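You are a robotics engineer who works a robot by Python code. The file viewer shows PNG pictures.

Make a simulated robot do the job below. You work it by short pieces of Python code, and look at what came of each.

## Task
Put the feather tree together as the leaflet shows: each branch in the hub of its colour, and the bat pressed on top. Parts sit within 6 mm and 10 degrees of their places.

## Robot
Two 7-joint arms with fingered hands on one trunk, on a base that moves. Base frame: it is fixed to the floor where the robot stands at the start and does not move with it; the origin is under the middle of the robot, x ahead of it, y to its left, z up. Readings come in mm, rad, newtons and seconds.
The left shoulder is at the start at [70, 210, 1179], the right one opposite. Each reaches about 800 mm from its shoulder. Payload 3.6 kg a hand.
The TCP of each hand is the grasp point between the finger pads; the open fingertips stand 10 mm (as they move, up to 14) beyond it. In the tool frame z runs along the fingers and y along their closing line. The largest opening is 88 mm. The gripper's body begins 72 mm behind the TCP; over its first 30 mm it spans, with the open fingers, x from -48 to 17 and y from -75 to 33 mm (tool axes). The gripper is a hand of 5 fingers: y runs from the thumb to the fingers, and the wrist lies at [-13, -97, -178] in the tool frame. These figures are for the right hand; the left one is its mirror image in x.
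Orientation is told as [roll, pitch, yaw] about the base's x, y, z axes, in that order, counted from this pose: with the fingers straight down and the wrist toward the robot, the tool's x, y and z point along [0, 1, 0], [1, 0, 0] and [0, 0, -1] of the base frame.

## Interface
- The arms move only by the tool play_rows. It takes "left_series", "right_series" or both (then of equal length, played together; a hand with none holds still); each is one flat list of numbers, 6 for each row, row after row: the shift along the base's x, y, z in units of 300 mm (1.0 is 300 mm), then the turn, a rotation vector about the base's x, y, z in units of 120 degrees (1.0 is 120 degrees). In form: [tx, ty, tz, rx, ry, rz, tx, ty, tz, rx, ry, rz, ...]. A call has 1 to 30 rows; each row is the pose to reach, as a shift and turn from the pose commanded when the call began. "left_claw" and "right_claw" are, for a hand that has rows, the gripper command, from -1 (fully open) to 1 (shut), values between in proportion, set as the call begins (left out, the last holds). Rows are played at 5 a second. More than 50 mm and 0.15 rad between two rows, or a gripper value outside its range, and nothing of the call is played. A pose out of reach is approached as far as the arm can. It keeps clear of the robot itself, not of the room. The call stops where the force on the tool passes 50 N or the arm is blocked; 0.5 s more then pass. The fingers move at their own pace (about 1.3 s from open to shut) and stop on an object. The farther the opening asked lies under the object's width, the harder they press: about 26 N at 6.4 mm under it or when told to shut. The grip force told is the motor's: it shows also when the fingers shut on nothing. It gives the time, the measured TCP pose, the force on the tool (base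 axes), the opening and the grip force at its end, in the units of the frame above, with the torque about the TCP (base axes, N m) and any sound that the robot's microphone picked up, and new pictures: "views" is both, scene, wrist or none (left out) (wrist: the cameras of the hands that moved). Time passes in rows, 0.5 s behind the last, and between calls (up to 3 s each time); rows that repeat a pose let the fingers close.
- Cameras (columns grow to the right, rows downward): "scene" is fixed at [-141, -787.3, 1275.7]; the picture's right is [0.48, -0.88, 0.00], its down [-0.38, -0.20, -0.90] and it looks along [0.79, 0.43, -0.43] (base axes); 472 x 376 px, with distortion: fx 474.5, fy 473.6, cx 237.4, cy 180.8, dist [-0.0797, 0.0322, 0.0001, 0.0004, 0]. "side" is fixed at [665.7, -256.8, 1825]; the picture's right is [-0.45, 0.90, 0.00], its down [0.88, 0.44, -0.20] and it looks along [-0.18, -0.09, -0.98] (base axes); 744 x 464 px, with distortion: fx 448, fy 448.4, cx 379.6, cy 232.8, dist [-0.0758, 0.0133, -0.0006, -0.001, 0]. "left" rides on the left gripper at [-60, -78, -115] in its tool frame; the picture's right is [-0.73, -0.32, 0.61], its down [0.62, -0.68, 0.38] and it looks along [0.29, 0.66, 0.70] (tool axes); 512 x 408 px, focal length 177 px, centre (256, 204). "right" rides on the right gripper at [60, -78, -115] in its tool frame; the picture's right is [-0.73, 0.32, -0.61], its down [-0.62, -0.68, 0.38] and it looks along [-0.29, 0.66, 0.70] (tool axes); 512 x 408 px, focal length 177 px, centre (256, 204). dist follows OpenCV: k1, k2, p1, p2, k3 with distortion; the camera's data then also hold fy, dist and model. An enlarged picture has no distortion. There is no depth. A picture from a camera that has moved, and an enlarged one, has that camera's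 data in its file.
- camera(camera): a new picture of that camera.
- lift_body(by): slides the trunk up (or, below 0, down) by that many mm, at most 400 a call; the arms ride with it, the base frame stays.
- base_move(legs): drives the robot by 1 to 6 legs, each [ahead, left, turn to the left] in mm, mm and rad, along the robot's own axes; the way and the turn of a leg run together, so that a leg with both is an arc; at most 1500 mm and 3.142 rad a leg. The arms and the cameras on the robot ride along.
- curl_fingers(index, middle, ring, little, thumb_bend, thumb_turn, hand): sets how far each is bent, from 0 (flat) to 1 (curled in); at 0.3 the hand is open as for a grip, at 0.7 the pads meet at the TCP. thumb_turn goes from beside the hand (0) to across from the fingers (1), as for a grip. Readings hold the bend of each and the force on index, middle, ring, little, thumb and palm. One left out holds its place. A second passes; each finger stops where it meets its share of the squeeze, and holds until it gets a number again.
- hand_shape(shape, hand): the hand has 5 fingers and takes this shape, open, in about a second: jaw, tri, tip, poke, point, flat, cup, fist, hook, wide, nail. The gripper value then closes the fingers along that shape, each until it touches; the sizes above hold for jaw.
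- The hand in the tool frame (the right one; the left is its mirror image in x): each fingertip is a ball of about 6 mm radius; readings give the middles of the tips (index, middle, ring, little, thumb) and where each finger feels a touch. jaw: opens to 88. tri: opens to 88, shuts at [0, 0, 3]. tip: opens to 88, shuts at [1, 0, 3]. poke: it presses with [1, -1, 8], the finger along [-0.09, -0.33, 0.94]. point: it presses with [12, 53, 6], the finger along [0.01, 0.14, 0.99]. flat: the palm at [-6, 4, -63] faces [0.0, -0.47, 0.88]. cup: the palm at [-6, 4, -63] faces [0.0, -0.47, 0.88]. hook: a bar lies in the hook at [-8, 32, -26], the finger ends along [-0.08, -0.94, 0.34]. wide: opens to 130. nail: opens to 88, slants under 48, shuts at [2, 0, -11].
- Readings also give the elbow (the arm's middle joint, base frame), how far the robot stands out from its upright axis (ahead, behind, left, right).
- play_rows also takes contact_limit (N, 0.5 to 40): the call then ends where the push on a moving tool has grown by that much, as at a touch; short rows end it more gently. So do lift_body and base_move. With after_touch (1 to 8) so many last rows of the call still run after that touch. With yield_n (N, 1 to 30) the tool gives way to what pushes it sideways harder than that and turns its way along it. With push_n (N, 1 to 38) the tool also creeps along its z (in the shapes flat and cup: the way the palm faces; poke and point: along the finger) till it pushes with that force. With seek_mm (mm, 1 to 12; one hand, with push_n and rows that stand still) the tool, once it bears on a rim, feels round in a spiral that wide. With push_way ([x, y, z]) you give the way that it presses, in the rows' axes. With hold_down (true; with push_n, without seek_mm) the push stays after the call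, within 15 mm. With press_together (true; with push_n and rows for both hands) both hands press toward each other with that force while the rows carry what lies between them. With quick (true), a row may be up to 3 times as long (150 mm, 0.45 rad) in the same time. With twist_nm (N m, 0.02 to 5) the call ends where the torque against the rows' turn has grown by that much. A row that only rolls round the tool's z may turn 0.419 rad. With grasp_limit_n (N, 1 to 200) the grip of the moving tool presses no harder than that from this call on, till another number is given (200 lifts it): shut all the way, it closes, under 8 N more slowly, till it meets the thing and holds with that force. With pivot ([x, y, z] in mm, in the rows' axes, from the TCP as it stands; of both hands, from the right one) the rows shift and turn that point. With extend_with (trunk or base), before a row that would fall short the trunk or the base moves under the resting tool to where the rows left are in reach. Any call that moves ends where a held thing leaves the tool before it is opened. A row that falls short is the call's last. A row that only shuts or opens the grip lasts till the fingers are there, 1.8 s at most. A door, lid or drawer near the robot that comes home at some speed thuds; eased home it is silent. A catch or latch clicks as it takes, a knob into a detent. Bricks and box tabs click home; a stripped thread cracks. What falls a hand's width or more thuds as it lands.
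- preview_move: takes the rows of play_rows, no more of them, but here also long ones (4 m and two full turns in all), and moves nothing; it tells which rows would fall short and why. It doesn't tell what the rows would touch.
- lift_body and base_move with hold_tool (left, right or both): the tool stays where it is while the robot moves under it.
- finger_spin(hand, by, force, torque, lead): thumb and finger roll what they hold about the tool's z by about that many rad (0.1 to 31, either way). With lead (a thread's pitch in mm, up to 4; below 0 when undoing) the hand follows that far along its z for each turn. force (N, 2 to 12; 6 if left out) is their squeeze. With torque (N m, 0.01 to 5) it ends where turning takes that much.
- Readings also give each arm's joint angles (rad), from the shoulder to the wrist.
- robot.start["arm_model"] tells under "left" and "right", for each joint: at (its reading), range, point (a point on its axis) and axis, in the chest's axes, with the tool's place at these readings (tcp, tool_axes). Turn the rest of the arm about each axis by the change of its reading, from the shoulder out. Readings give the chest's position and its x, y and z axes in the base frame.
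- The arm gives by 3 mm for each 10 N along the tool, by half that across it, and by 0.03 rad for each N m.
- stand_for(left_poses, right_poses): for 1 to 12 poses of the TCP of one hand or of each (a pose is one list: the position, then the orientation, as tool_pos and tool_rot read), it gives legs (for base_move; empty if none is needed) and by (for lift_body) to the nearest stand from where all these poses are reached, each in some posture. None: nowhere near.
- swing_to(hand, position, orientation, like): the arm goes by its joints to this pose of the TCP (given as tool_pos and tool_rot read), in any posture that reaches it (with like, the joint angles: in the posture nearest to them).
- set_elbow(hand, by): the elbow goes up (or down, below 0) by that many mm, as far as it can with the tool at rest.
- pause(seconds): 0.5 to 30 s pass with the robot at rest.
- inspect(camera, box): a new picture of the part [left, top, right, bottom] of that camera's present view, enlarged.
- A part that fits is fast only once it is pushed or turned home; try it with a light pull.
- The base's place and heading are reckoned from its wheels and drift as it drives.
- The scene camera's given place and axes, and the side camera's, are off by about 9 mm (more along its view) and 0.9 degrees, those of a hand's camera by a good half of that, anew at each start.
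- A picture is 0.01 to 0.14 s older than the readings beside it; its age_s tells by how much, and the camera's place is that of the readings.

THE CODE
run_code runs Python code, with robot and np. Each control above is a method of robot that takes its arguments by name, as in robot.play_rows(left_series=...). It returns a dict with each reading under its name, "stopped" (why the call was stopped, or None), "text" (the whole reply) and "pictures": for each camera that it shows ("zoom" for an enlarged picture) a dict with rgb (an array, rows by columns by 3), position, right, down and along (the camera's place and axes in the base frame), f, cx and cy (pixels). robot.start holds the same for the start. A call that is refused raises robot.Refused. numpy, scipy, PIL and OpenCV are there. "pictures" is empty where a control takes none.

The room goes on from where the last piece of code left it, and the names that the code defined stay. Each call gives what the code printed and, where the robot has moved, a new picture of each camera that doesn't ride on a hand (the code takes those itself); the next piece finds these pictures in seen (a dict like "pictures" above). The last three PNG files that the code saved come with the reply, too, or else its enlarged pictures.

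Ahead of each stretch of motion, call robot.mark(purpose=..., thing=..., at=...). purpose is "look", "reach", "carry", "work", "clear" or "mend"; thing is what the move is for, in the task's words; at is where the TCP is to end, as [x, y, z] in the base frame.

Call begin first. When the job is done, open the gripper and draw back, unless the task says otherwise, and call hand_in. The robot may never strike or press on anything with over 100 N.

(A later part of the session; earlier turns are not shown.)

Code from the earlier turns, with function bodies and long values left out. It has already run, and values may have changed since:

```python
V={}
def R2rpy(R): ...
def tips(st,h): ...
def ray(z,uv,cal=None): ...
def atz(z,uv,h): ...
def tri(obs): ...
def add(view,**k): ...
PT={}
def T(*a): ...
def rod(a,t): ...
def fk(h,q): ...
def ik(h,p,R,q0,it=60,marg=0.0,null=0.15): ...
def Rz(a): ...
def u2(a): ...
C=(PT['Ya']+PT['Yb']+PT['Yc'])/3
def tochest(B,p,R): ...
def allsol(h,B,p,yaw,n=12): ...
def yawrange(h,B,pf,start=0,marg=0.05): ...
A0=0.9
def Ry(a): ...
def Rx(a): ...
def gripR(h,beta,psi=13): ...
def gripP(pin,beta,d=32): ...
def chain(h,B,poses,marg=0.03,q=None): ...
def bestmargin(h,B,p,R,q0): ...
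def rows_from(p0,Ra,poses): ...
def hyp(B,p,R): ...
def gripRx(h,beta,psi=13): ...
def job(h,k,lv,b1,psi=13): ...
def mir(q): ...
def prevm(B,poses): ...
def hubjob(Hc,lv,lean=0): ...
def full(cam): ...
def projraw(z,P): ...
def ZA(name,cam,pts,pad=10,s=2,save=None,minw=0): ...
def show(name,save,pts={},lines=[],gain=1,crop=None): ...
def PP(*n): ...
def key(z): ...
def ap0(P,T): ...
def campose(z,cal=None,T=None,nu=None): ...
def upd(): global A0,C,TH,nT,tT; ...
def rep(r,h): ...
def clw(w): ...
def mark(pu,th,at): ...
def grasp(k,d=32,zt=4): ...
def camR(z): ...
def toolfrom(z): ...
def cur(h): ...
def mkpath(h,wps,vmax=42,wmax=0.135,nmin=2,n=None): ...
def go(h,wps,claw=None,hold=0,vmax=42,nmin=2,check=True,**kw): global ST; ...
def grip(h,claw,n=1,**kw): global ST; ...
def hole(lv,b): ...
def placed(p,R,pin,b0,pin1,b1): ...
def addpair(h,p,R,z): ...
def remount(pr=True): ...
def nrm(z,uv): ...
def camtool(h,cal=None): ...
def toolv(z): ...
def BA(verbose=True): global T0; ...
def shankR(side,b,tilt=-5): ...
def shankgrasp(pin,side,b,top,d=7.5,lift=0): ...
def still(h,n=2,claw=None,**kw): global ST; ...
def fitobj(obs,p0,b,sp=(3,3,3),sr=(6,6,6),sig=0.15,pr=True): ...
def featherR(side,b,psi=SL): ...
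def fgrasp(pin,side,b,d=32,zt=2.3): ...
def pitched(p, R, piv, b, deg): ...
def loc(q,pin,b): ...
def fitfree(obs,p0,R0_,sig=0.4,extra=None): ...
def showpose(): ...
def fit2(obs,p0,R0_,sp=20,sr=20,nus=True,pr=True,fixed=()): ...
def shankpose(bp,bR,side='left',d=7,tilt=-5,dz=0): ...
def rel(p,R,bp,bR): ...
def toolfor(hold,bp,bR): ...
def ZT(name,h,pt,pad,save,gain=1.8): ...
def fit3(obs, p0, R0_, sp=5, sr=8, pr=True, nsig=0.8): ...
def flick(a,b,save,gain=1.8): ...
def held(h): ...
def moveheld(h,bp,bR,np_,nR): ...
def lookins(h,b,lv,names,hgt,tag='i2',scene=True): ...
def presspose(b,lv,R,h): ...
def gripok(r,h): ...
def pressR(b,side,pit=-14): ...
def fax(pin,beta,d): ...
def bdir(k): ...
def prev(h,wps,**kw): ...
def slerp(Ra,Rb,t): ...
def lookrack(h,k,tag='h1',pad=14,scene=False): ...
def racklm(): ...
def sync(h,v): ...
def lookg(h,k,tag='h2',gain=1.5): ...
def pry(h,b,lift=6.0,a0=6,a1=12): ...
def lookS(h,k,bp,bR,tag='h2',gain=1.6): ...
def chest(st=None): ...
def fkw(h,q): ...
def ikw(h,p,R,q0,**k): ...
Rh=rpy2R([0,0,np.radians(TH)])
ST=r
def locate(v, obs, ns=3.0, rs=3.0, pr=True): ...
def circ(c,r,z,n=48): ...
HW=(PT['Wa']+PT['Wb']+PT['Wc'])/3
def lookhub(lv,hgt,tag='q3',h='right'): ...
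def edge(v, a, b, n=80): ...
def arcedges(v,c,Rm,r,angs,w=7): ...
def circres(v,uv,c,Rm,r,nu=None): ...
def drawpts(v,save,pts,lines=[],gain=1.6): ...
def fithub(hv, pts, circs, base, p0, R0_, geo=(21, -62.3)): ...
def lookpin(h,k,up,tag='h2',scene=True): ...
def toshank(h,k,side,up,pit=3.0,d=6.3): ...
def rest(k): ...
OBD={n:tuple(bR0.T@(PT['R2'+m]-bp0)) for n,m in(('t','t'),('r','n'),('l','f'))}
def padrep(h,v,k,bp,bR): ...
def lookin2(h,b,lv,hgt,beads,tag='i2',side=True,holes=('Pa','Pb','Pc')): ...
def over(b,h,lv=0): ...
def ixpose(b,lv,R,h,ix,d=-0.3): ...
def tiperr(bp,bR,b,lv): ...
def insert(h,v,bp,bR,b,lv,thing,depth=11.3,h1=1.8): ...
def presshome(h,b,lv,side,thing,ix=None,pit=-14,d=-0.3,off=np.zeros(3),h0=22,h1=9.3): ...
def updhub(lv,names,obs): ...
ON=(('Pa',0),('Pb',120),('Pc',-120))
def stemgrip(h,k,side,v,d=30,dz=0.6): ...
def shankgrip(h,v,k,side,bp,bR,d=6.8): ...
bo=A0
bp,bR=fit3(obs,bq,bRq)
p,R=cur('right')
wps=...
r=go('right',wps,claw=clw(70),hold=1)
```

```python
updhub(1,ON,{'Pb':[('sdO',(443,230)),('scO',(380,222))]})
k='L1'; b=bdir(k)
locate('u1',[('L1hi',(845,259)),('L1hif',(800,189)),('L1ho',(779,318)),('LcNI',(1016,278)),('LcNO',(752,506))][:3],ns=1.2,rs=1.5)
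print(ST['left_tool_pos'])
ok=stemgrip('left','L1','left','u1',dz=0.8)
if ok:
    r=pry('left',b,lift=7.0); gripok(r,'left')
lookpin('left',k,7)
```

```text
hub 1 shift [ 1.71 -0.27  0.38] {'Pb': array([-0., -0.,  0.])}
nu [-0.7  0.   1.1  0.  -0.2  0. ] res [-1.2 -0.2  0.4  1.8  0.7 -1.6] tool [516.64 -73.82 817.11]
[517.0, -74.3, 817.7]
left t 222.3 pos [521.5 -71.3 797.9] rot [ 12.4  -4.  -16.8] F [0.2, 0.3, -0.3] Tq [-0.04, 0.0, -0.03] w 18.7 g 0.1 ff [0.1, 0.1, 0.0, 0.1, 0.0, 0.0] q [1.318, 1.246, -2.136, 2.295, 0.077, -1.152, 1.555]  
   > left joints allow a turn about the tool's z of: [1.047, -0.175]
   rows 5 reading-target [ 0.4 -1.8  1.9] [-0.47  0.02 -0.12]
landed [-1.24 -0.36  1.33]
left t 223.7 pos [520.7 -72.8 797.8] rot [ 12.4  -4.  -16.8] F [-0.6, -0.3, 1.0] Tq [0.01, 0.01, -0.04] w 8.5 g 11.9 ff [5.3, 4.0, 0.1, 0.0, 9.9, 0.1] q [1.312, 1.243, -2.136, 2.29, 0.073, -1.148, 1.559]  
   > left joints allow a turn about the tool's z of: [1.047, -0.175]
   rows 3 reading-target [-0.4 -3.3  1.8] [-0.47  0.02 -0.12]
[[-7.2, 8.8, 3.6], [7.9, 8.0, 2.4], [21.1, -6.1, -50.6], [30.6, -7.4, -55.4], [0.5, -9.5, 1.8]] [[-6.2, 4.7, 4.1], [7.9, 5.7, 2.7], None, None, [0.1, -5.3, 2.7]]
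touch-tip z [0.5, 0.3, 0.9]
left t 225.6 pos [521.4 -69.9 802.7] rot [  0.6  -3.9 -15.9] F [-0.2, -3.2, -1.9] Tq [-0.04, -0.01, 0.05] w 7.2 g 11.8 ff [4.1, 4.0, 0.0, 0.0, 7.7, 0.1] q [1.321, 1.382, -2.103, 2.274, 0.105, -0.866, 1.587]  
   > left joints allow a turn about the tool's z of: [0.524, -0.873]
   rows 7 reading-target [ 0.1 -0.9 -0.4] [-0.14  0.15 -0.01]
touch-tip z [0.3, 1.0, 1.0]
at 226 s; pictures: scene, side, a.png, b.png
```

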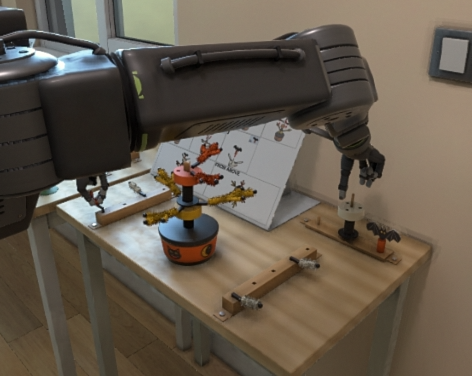

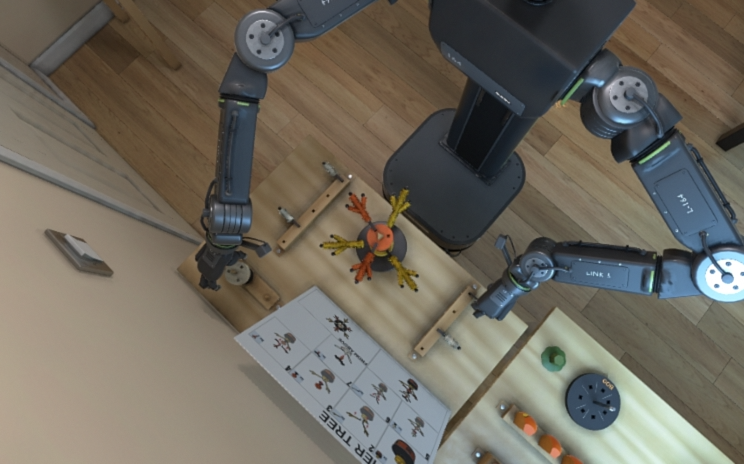

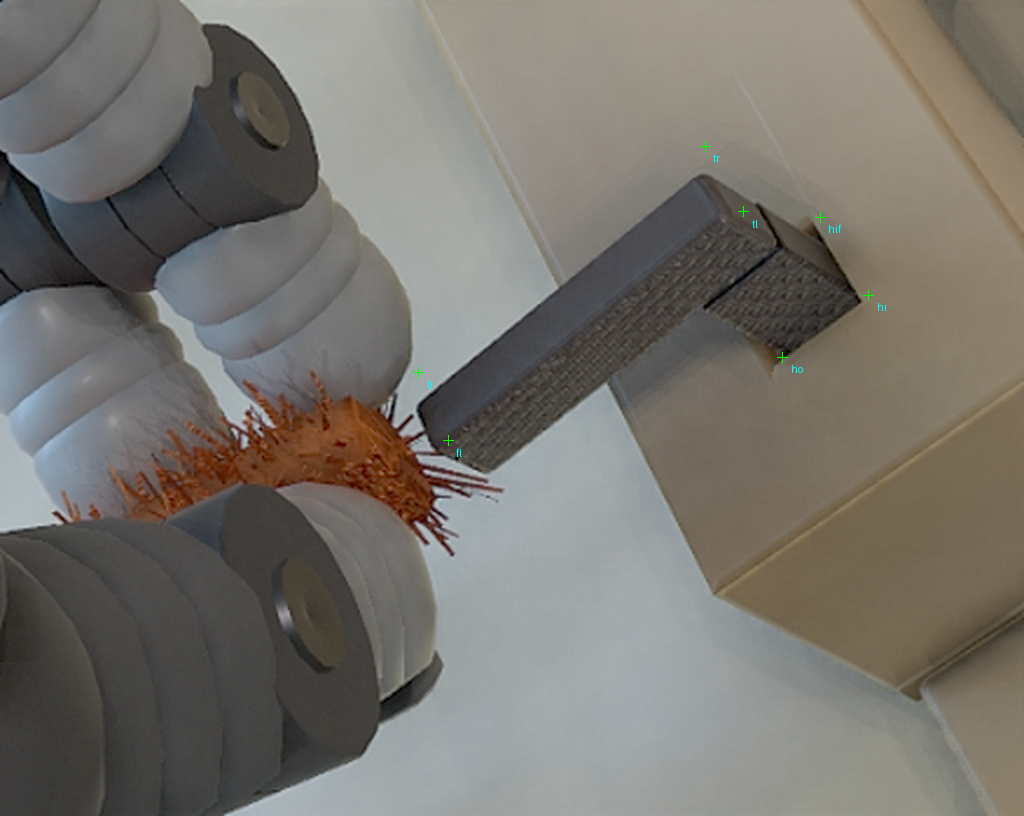

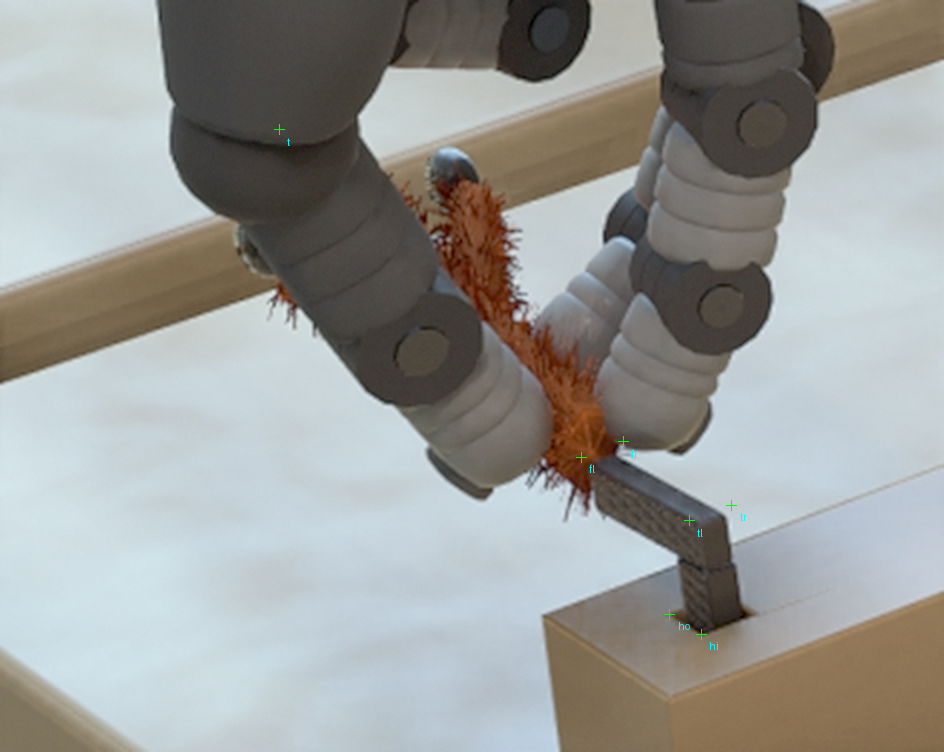

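```python
bp0,bR0=rest(k)
obs=[('h2','L1hi',(862,301),0.25),('h2','L1hif',(813,217),0.25),('h2','L1ho',(779,366),0.25),('h2','tr',(704,174),0.3),('h2','tl',(726,212),0.3),('h2','fr',(418,404),0.3),('h2','jr',(759,206)),('h2','jl',(779,249)),('h2','jol',(705,307)),
('h2s','tr',(724,514),0.3),('h2s','tl',(700,521),0.3),('h2s','jl',(704,570),0.3),('h2s','jr',(736,565),0.3)]
bp,bR=fit3(obs,bp0+[0,0,6],bR0); up=loc(bp,bp0,b)[2]; print(loc(bp,bp0,b)); sync('left','h2')
bp,bR=toshank('left',k,'left',up+0.6,pit=3.3,d=6.6)
lookpin('left',k,up)
```

```text
origin [513.92 -97.35 794.39] tip [512.48 -97.81 774.64] yaw,pitch(tip down),roll [74.53  2.42  3.67] narrow 0.63 sd [0.24 0.18 0.25 2.06 1.64 1.38] 
  res/sig [ 0.3  0.   0.4  1.3 -0.4 -0.7 -0.1 -0.1 -0.1  0.2  0.8 -0.5 -1.1  0.4  0.  -0.1  0.6 -0.5  0.9  0.6  0.   1.1 -0.2 -0.  -1.6 -1.4]
[ 0.77 -0.49  5.57]
left t 227.9 pos [515.1 -90.2 798.1] rot [ -3.4  -4.  -15.6] F [-0.8, -0.5, -0.2] Tq [0.0, -0.05, 0.02] w 18.6 g 0.2 ff [0.0, 0.1, 0.0, 0.0, 0.0, 0.1] q [1.279, 1.34, -2.086, 2.271, 0.066, -0.85, 1.676]  
   > left joints allow a turn about the tool's z of: [0.698, -1.222]
   rows 6 reading-target [0.1 0.9 0.8] [-0.07  0.   -0.07]
at 228 s; pictures: scene, side, a.png, b.png
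```

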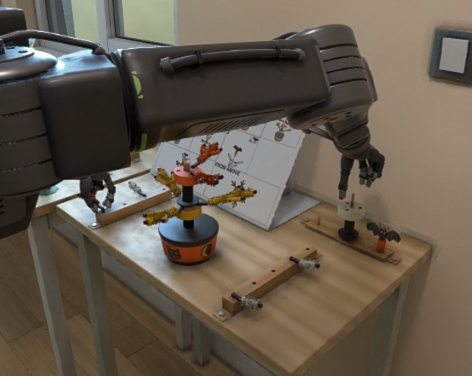

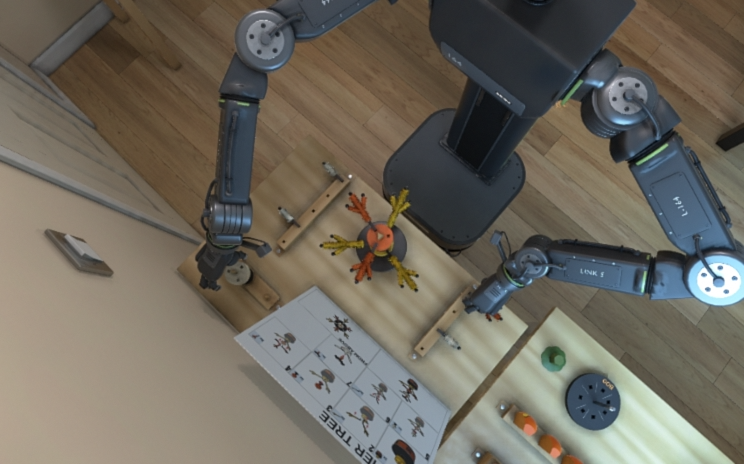

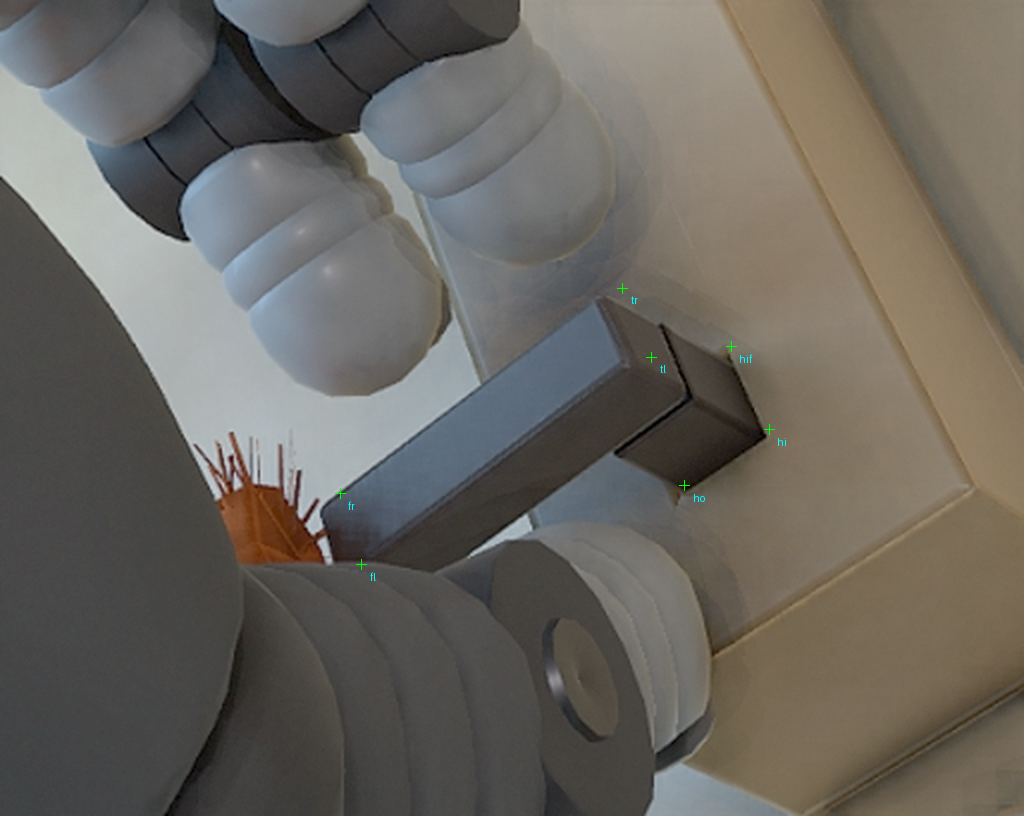

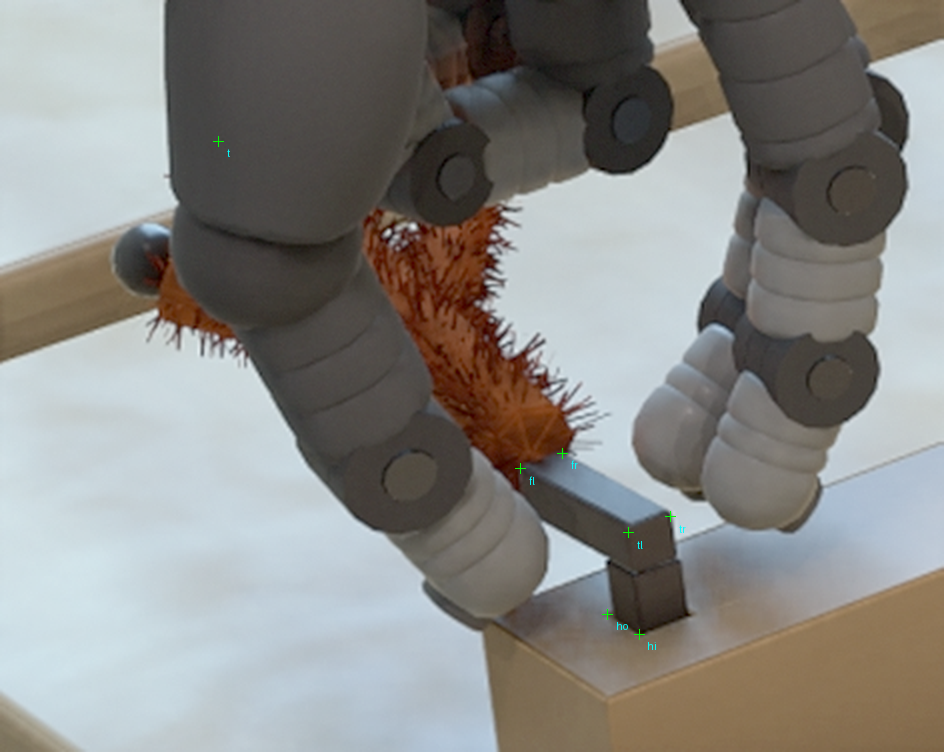

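```python
obs=[('h2','L1hi',(767,436),0.25),('h2','L1hif',(728,352),0.25),('h2','L1ho',(680,496),0.25),('h2','tr',(602,296)),('h2','tl',(627,366)),('h2','fr',(320,513),0.3),('h2','jr',(663,324)),('h2','jl',(691,398)),('h2','jol',(616,454)),
('h2s','tr',(670,511),0.3),('h2s','tl',(629,527),0.3),('h2s','jl',(633,572),0.3),('h2s','jr',(677,558),0.3),('h2s',OBD['l'],(147,259),0.4)]
bp,bR=fit2(obs,bp,bR,sp=5,sr=3); padrep('left','h2',k,bp,bR)
ok=shankgrip('left','h2',k,'left',bp,bR)
lookpin('left',k,6.3)
```

```text
origin [513.78 -97.33 794.5 ] yaw,pitch(tip down),roll [73.78  3.71  2.63] sd [0.25 0.19 0.24 1.23 0.5  0.48] 
  res/sig [-0.3  0.5 -0.   0.5  0.2 -0.3  0.5  0.3  0.8 -0.1  1.9 -1.6 -1.3  0.9 -1.1  0.3  0.1 -1.   0.2  0.4 -0.5 -0.4 -0.3  0.1  0.1 -0.2 -0.7  0. ]
raise [ 0.74 -0.34  5.68]
I [ -0.1 -13.1   3.2]
M [ 14.1 -13.4   3.1]
T [ 7.1 15.   0.5]
needed [ 0.15 -0.68 -1.29] [ 0.33  2.64 -0.57]
left t 228.8 pos [515.5 -90.4 796.7] rot [ -3.9  -1.7 -16. ] F [-1.1, 0.3, 0.1] Tq [0.0, -0.02, -0.02] w 14.4 g 10.1 ff [0.3, 0.6, 0.0, 0.0, 1.8, 0.1] q [1.307, 1.339, -2.086, 2.255, 0.162, -0.819, 1.613]  
   > left joints allow a turn about the tool's z of: [0.698, -0.698]
   rows 2 reading-target [-0.2  0.3 -0.5] [-0.28 -0.29  0.09]
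left t 230.1 pos [516.3 -90.8 797.5] rot [ -3.9  -1.7 -16.2] F [-0.5, -1.0, 1.0] Tq [0.04, 0.0, 0.0] w 8.2 g 7.7 ff [2.2, 3.0, 0.0, 0.0, 5.4, 0.0] q [1.309, 1.337, -2.086, 2.255, 0.164, -0.819, 1.613]  
   > left joints allow a turn about the tool's z of: [0.698, -0.698]
   tips [[-7.3, 7.8, 2.3], [8.3, 7.7, 3.0], [21.8, -5.2, -55.7], [30.6, -5.2, -59.3], [-0.1, -7.7, 1.1]] touch [[-6.8, 2.9, 2.2], [10.6, 5.0, 1.1], None, None, [-0.8, -2.3, 2.2]] meanF [-1.23, -0.1, 0.17]
touch-tip z [-0.1, -1.9, 1.1]
at 230 s; pictures: scene, side, a.png, b.png
```

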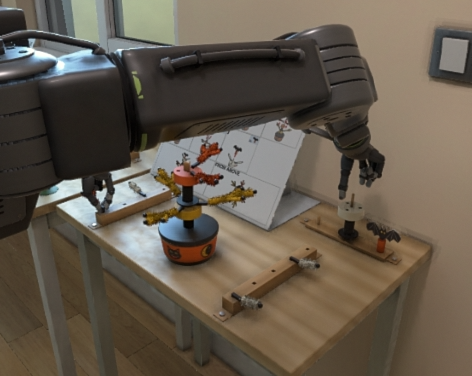

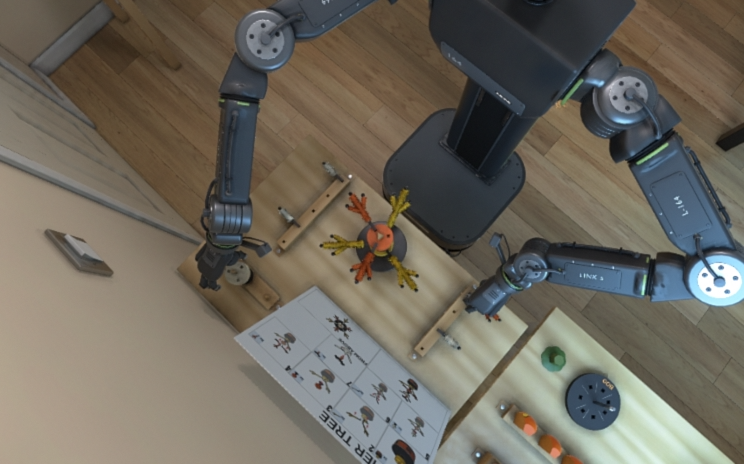

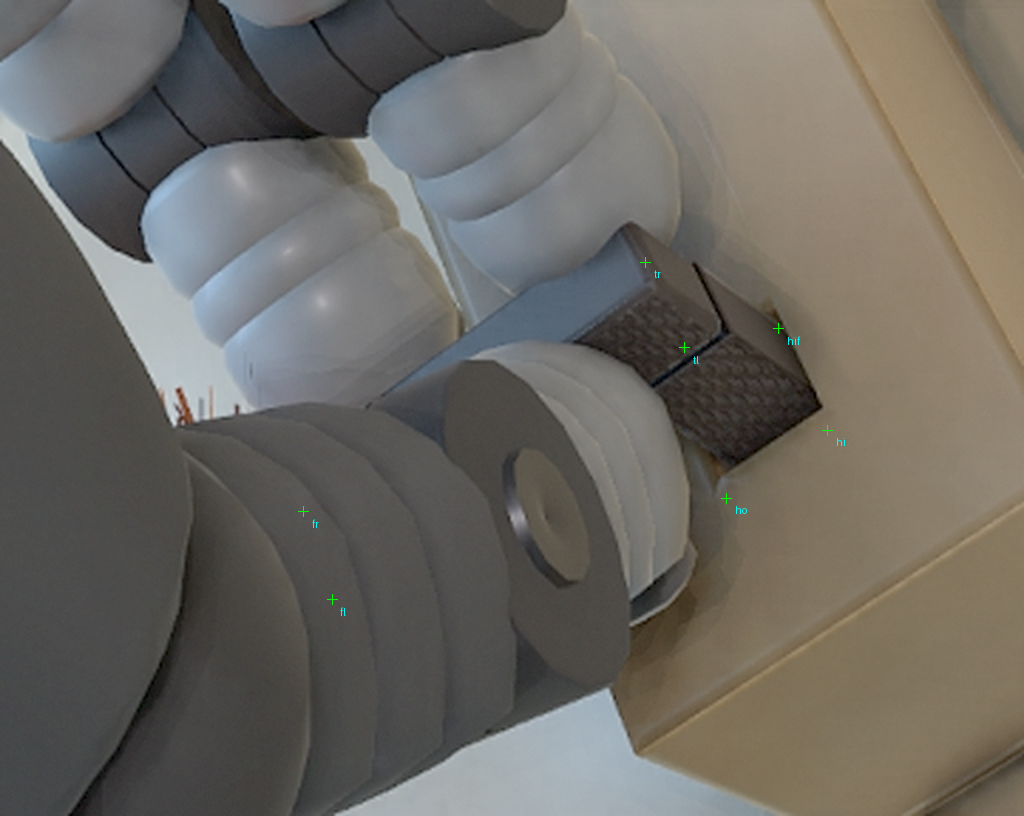

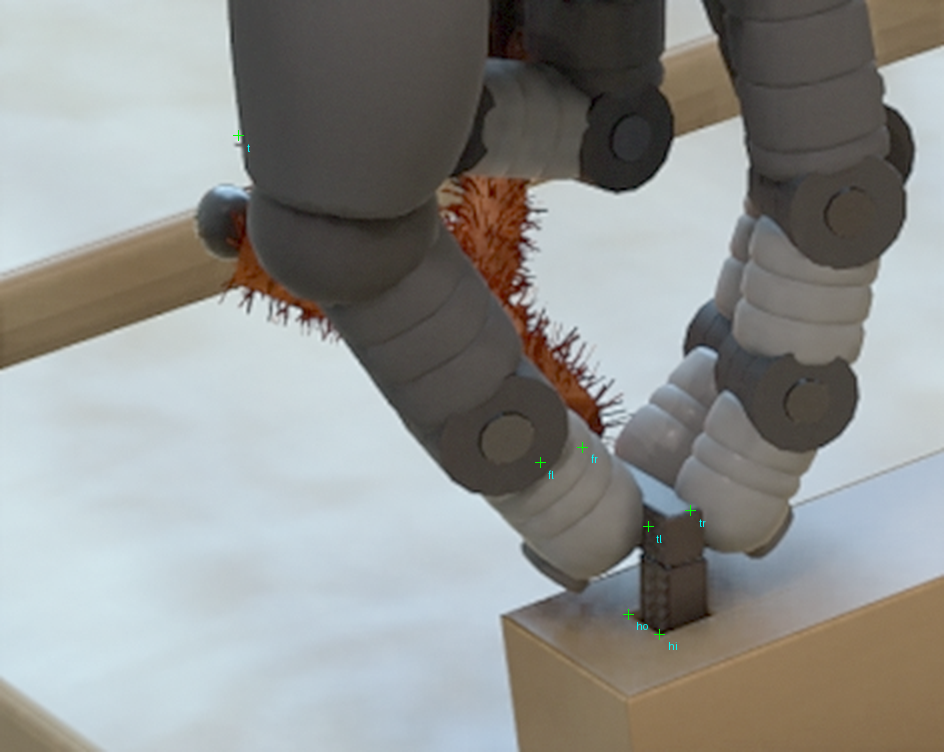

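```python
pt,Rt=locate('h2',[('L1hi',(822,407)),('L1hif',(771,299)),('L1ho',(720,478))],ns=1.2,rs=1.5); sync('left','h2')
p,R=cur('left'); HOLD=rel(p,R,bp+[0,0,0.8],bR@Ry(-2))
bo=120+A0
pf,Rf=toolfor(HOLD,over(bo,8,1),Rz(bo)); print(pf,np.degrees(R2rpy(Rf)))
mark('carry','orange branch',pf-[0,0,18])
r=go('left',[(p+[0,0,5],R,3),(p+[0,0,16],R,5)],contact_limit=6); print(r['left_fingertips'],r.get('left_touch'))
ok=gripok(r,'left')
lookpin('left',k,21)
```

```text
nu [ 0.4  1.2  0.2 -0.3  0.1  0.1] res [-0.2 -0.3  0.3  1.4 -0.  -0.9] tool [516.18 -90.83 797.59]
[ 498.32 -307.47  965.88] [-2.   -4.   31.34]
left t 231.8 pos [518.6 -89.9 810.2] rot [ -3.9  -1.7 -16. ] F [0.1, 0.3, -0.5] Tq [0.01, -0.01, 0.03] w 0.0 g 4.4 ff [0.0, 0.1, 0.1, 0.0, 0.0, 0.0] q [1.333, 1.361, -2.072, 2.281, 0.213, -0.829, 1.569] STOP stopped in row 6 (left hand): the held thing left the tool; the commanded pose is now the measured one
   > left joints allow a turn about the tool's z of: [0.524, -1.396]
   > stopped in row 6 (left hand): the held thing left the tool; the commanded pose is now the measured one
   rows 6 reading-target [ 2.4  0.9 -3.4] [-0.28 -0.29  0.09]
[[-7.1, 4.6, 3.8], [6.5, 2.3, 3.6], [20.3, -6.7, -47.3], [30.1, -7.3, -52.7], [0.1, -4.6, 2.2]] None
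touch None
at 232 s; pictures: scene, side, a.png, b.png
```

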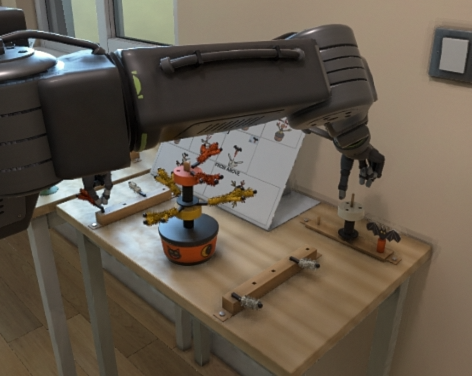

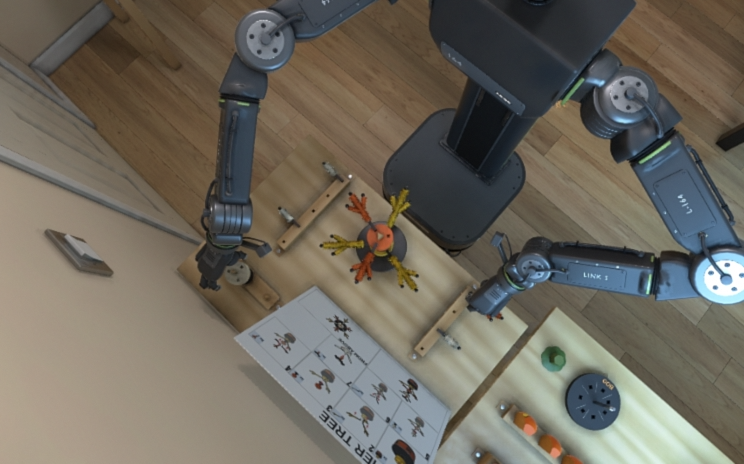

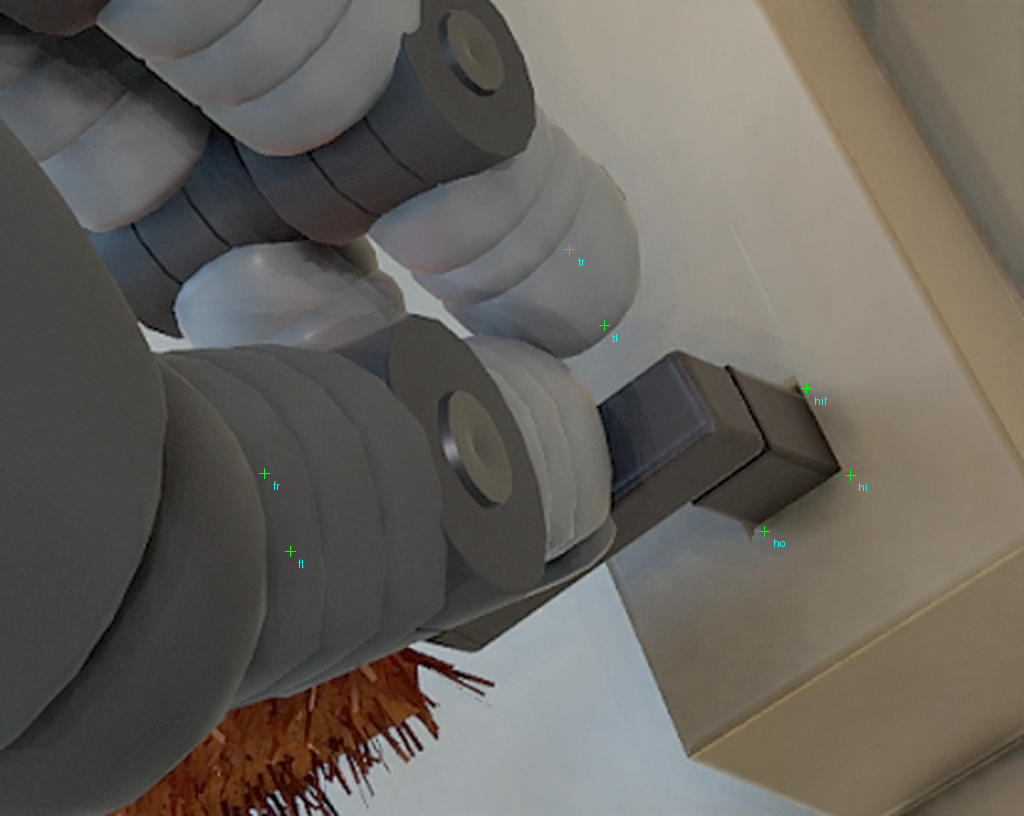

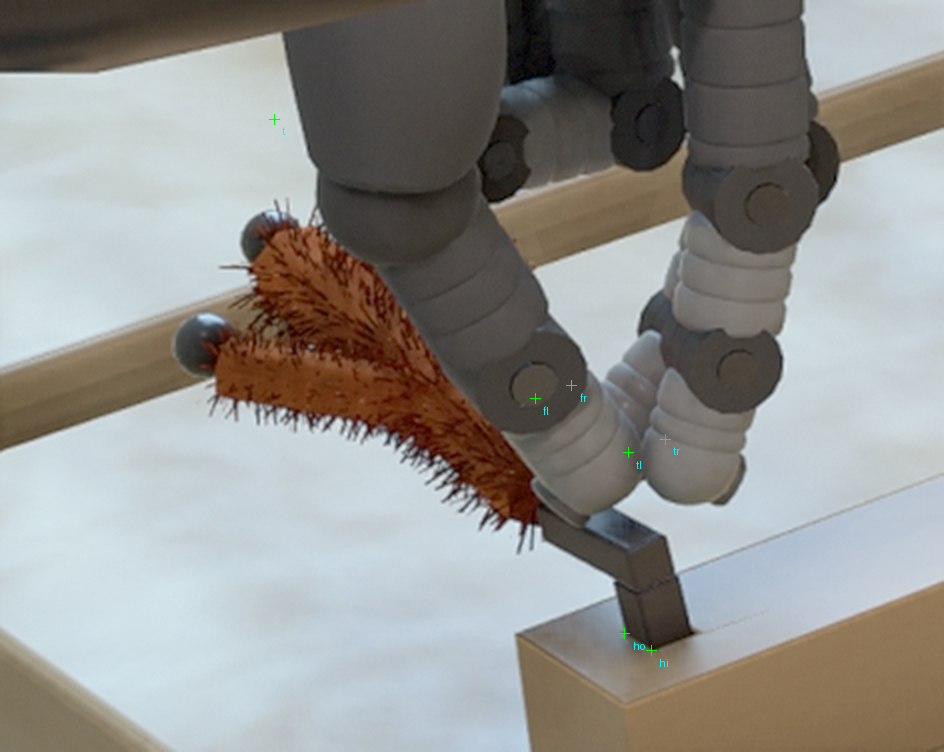

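```python
obs=[('h2','L1hi',(841,469),0.25),('h2','L1hif',(795,378),0.25),('h2','L1ho',(753,529),0.25),('h2','tr',(678,350)),('h2','tl',(711,424)),('h2','jr',(728,366)),('h2','jl',(764,448)),('h2','jol',(693,503)),('h2','bfl',(473,651),0.3),
('h2s','tr',(665,535),0.3),('h2s','tl',(629,552),0.3),('h2s','jl',(637,593),0.3),('h2s','jr',(677,573),0.3),('h2s',OBD['l'],(205,344),0.4)]
bp,bR=fit2(obs,bp,bR,sp=5,sr=3); padrep('left','h2',k,bp,bR)
sync('left','h2'); p,R=cur('left'); bRg=Rz(b)@Ry(4.0)
ps,Rs=shankpose(bp+[0,0,0.2],bRg,'left',5.6,-3); print(ps-p)
mark('mend','orange branch',ps)
r=go('left',[(p+[0,0,0.1],R,0.06),(ps+[0,0,5],Rs,5),(ps,Rs,4)],claw=clw(16),hold=1)
lookpin('left',k,6.8)
```

```text
origin [512.5  -96.91 796.01] yaw,pitch(tip down),roll [73.94  4.71 -1.79] sd [0.22 0.19 0.24 1.17 0.51 0.44] 
  res/sig [-0.2  0.3  0.3  1.4  0.4 -0.6 -0.5 -0.   0.4  0.1 -0.7  0.8  0.1 -0.5 -0.1 -1.3  0.9  0.1  0.1  0.9 -0.  -0.1 -0.4 -0.9 -1.   0.9  0.1 -0.2]
raise [0.8  1.   7.19]
I [-0.4 -7.9  9.6]
M [13.2 -5.7 10. ]
T [ 6.8  1.3 11.3]
[ -3.49  -1.08 -11.1 ]
left t 234.0 pos [513.9 -91.1 799.2] rot [ -4.   -2.8 -15.6] F [0.0, -1.0, 0.7] Tq [-0.02, 0.02, 0.01] w 15.3 g 0.1 ff [0.1, 0.0, 0.0, 0.0, 0.0, 0.0] q [1.281, 1.346, -2.072, 2.274, 0.117, -0.84, 1.646]  
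   > left joints allow a turn about the tool's z of: [0.698, -1.396]
   rows 7 reading-target [-0.1  0.3  1.3] [0.12 0.22 0.02]
at 234 s; pictures: scene, side, a.png, b.png
```

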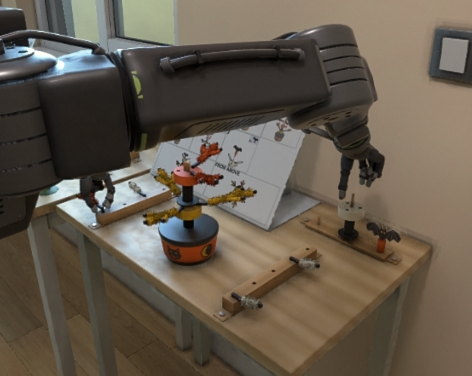

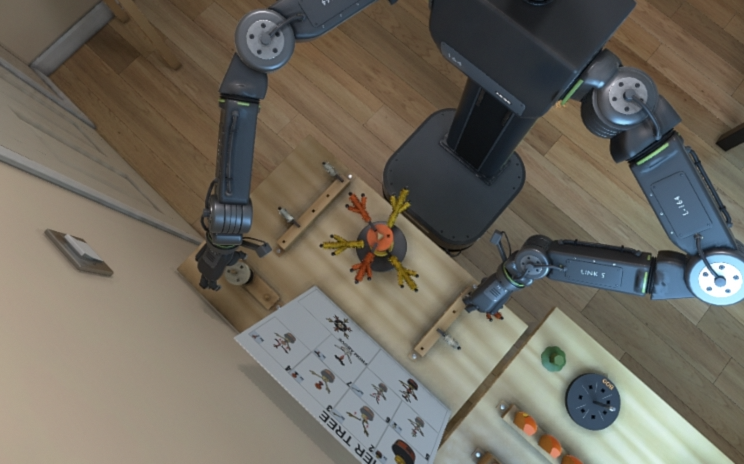

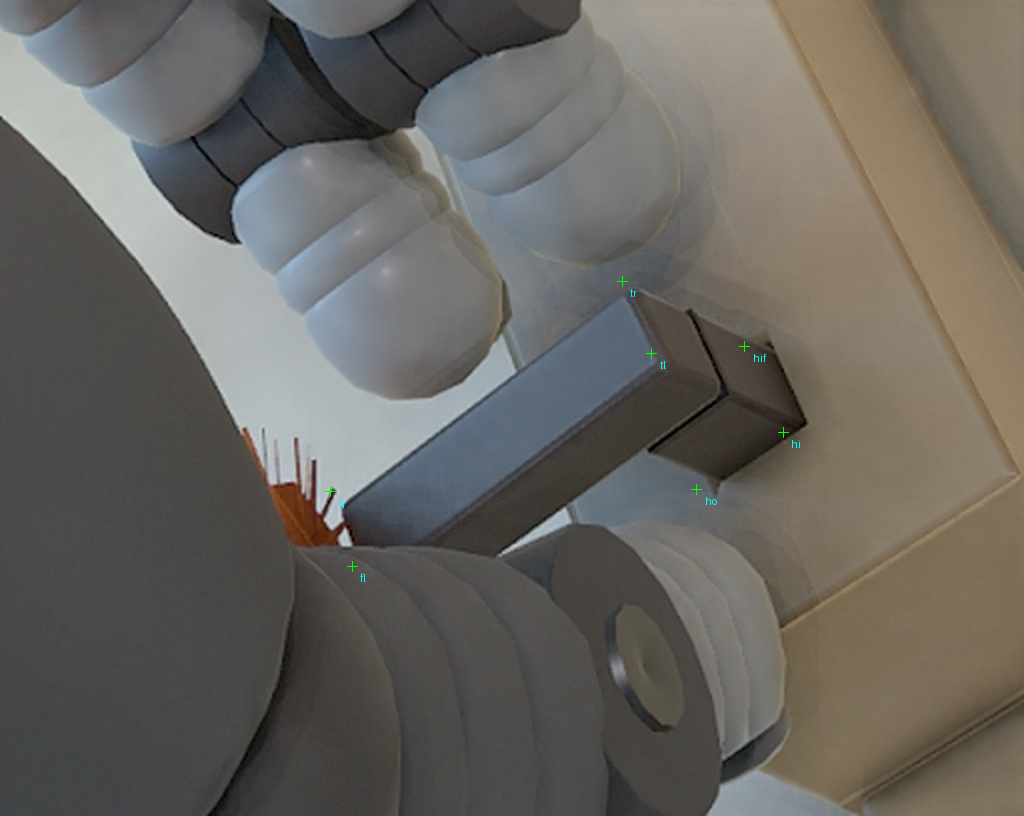

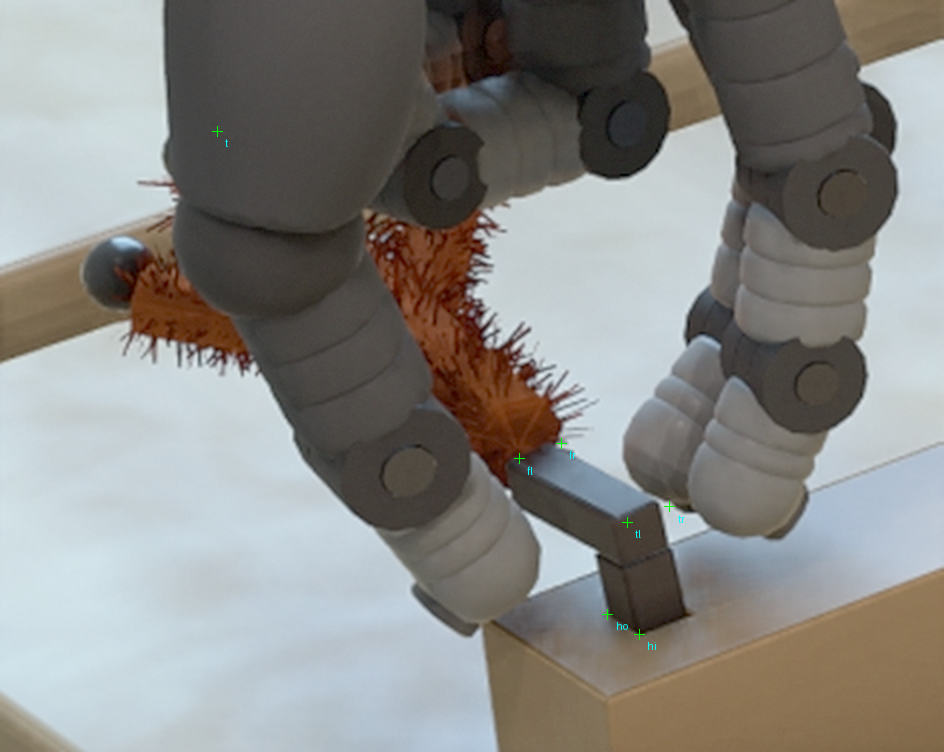

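```python
obs=[('h2','L1hi',(807,423),0.25),('h2','L1hif',(768,332),0.25),('h2','L1ho',(718,484),0.25),('h2','tr',(630,289)),('h2','tl',(657,360)),('h2','fr',(342,513),0.3),('h2','jr',(691,309)),('h2','jl',(723,393)),('h2','jol',(649,452)),
('h2s','tr',(657,502),0.3),('h2s','tl',(616,520),0.3),('h2s','jl',(623,567),0.3),('h2s','jr',(671,547),0.3),('h2s',OBD['l'],(118,272),0.4)]
bp,bR=fit2(obs,bp,bR,sp=5,sr=3); padrep('left','h2',k,bp,bR)
print(toolv(V['h2'])[0],cur('left')[0],ST['left_fingertips'])
```

```text
origin [512.74 -96.94 795.82] yaw,pitch(tip down),roll [74.81  4.31 -0.38] sd [0.24 0.2  0.24 1.23 0.52 0.48] 
  res/sig [-0.4  0.1 -0.4  1.2  0.1 -0.6  0.3  0.1  1.5  0.6  1.4 -0.5 -1.3  1.7 -0.8 -0.6 -0.3 -1.8  0.4  0.4  0.  -0.2  0.  -0.7 -1.2  0.2 -0.   0.1]
raise [0.84 0.77 7.01]
I [ -1.6 -12.4  -0.2]
M [ 12.  -13.1  -0.1]
T [ 5.6 14.6 -0.5]
[513.05 -91.25 798.43] [513.96 -91.37 797.91] [[-6.9, 13.5, 3.7], [6.7, 14.1, 3.7], [21.1, -5.7, -46.5], [29.8, -6.8, -52.4], [0.1, -13.6, 3.0]]
at 234 s; pictures: none, as the robot has not moved
```

```python
r=still('left',3,claw=1,grasp_limit_n=10)
def flatok(r,h):
    t=r.get(h+'_touch'); f=r[h+'_fingertips']
    if not t or any(t[i] is None for i in(0,1,4)): print('touch',t); return False
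    d=np.array([np.array(t[i])-f[i] for i in(0,1,4)]); print('touch-tip',d.round(1).tolist()); return np.abs(d[:,[0,2]]).max()<1.9
ok=flatok(r,'left')
if ok:
    sync('left','h2'); p,R=cur('left'); HOLD=rel(p,R,bp,bR)
    mark('carry','orange branch',pf-[0,0,18])
    r=go('left',[(p+[-0.5,-0.3,4],R,2.5),(p+[-0.7,-0.3,15],R,5)],contact_limit=6); print(r['left_fingertips']); ok=flatok(r,'left')
lookpin('left',k,21)
```

```text
left t 235.7 pos [513.5 -92.6 798.7] rot [ -4.   -2.8 -15.6] F [-0.2, -0.5, 0.3] Tq [0.04, -0.01, 0.01] w 1.8 g 9.4 ff [4.1, 5.2, 0.0, 0.0, 8.8, 0.1] q [1.279, 1.342, -2.072, 2.274, 0.113, -0.841, 1.649]  
   > left joints allow a turn about the tool's z of: [0.698, -1.396]
   tips [[-6.6, 7.1, 3.2], [7.8, 5.9, 3.2], [20.7, -6.2, -51.2], [29.6, -5.7, -56.5], [-0.4, -6.0, 1.9]] touch [[-7.2, 3.0, 3.0], [6.8, 1.4, 2.8], None, None, [0.3, -1.3, 2.3]] meanF [0.62, -0.03, 0.32]
touch-tip [[-0.6, -4.1, -0.2], [-1.0, -4.5, -0.4], [0.7, 4.7, 0.4]]
left t 237.4 pos [513.1 -93.3 815.2] rot [ -4.   -2.8 -15.6] F [0.3, -0.1, 0.8] Tq [0.05, 0.0, 0.01] w 1.7 g 10.0 ff [3.9, 4.4, 0.0, 0.0, 8.4, 0.0] q [1.311, 1.372, -2.056, 2.313, 0.173, -0.857, 1.597]  
   > left joints allow a turn about the tool's z of: [0.524, -1.396]
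   rows 6 reading-target [ 0.7 -1.8  1.8] [0.12 0.22 0.02]
[[-7.0, 5.8, 2.5], [6.8, 5.1, 3.2], [21.2, -5.0, -55.2], [31.3, -4.9, -58.2], [-0.4, -6.0, 1.9]]
touch-tip [[-0.1, -4.0, -0.1], [-0.1, -4.5, -0.1], [1.2, 4.0, 0.1]]
at 237 s; pictures: scene, side, a.png, b.png
```

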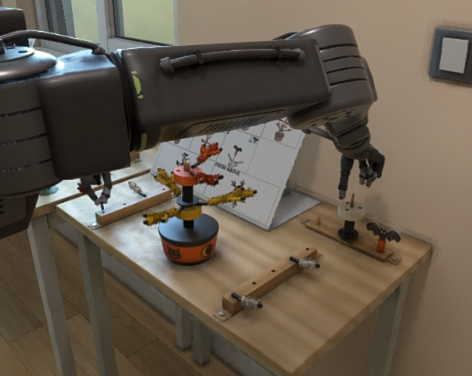

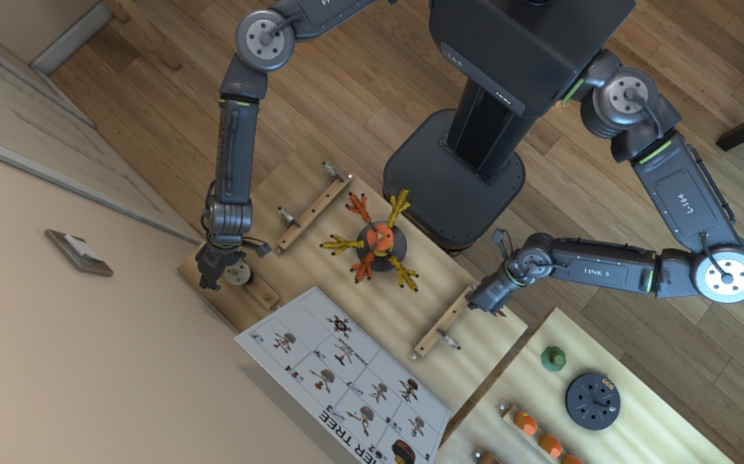

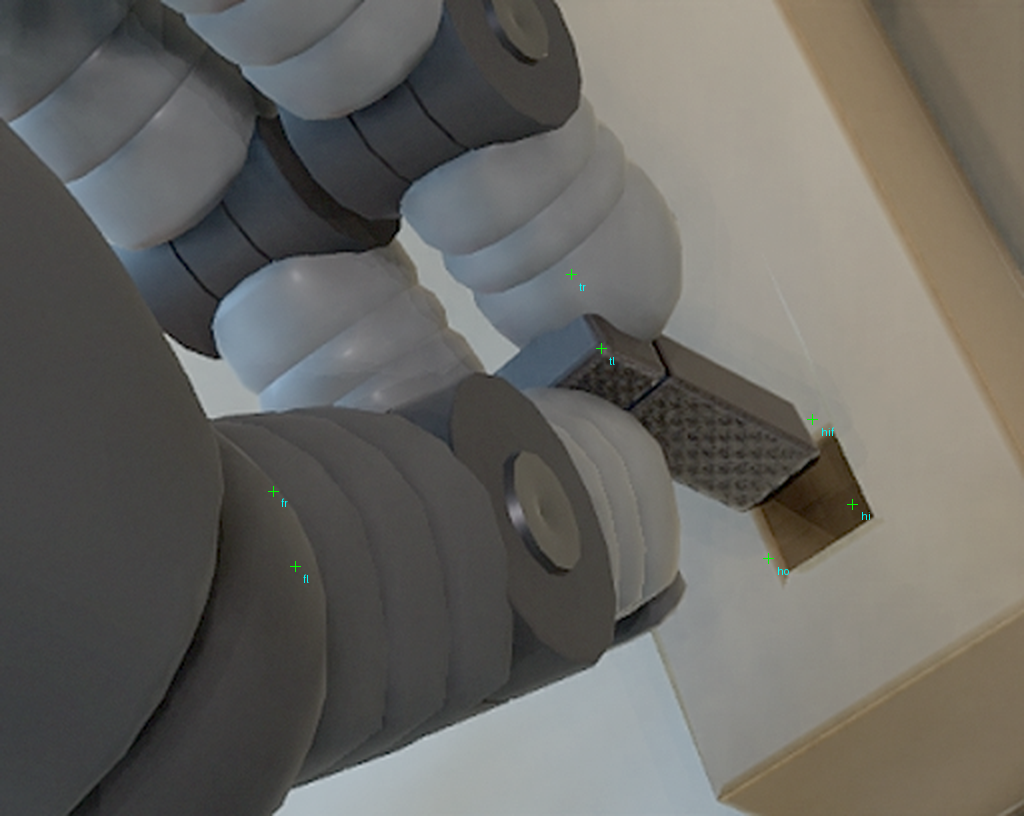

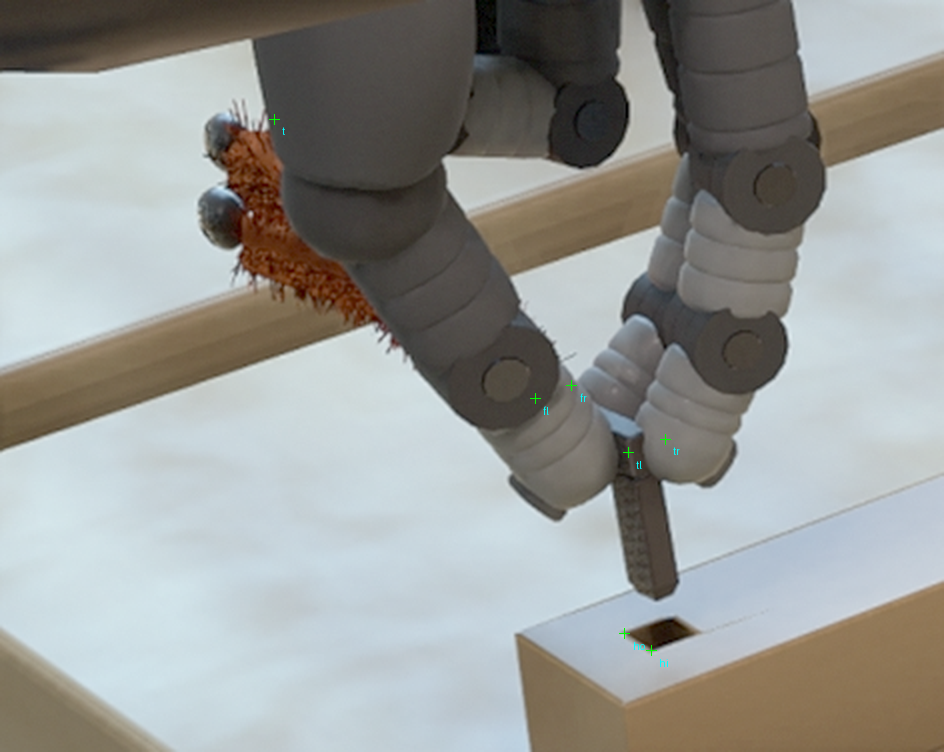

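```python
p,R=cur('left'); pf,Rf=toolfor(HOLD,over(bo,7,1),Rz(bo))
wps=[(p+[-2,-8,50],slerp(R,Rf,0.12),25),(np.array([497,-200,955.]),slerp(R,Rf,0.65),35),(pf+[-3,18,12],Rf,30),(pf,Rf,10)]
r=go('left',wps,hold=1); flatok(r,'left')
bq,bRq=lookin2('left',bo,1,7,list(OBD.values()))
```

```text
PREVIEW left hand would fall short: row 4, 5 (row 4: joint 4 at its end (1 is at the shoulder); short by 8.0 mm and 0.017 rad; another posture of the arm reaches the last pose; with extend_with the robot looks for a place from which the rows are in reach)
Traceback (most recent call last):
  File "code156", line 3, in <module>
    r=go('left',wps,hold=1); flatok(r,'left')
  File "code30", line 26, in go
    if 'every row' not in t: print('PREVIEW',t); raise RuntimeError('preview')
                                                 ^^^^^^^^^^^^^^^^^^^^^^^^^^^^^
RuntimeError: preview
at 237 s; pictures: scene, side
```

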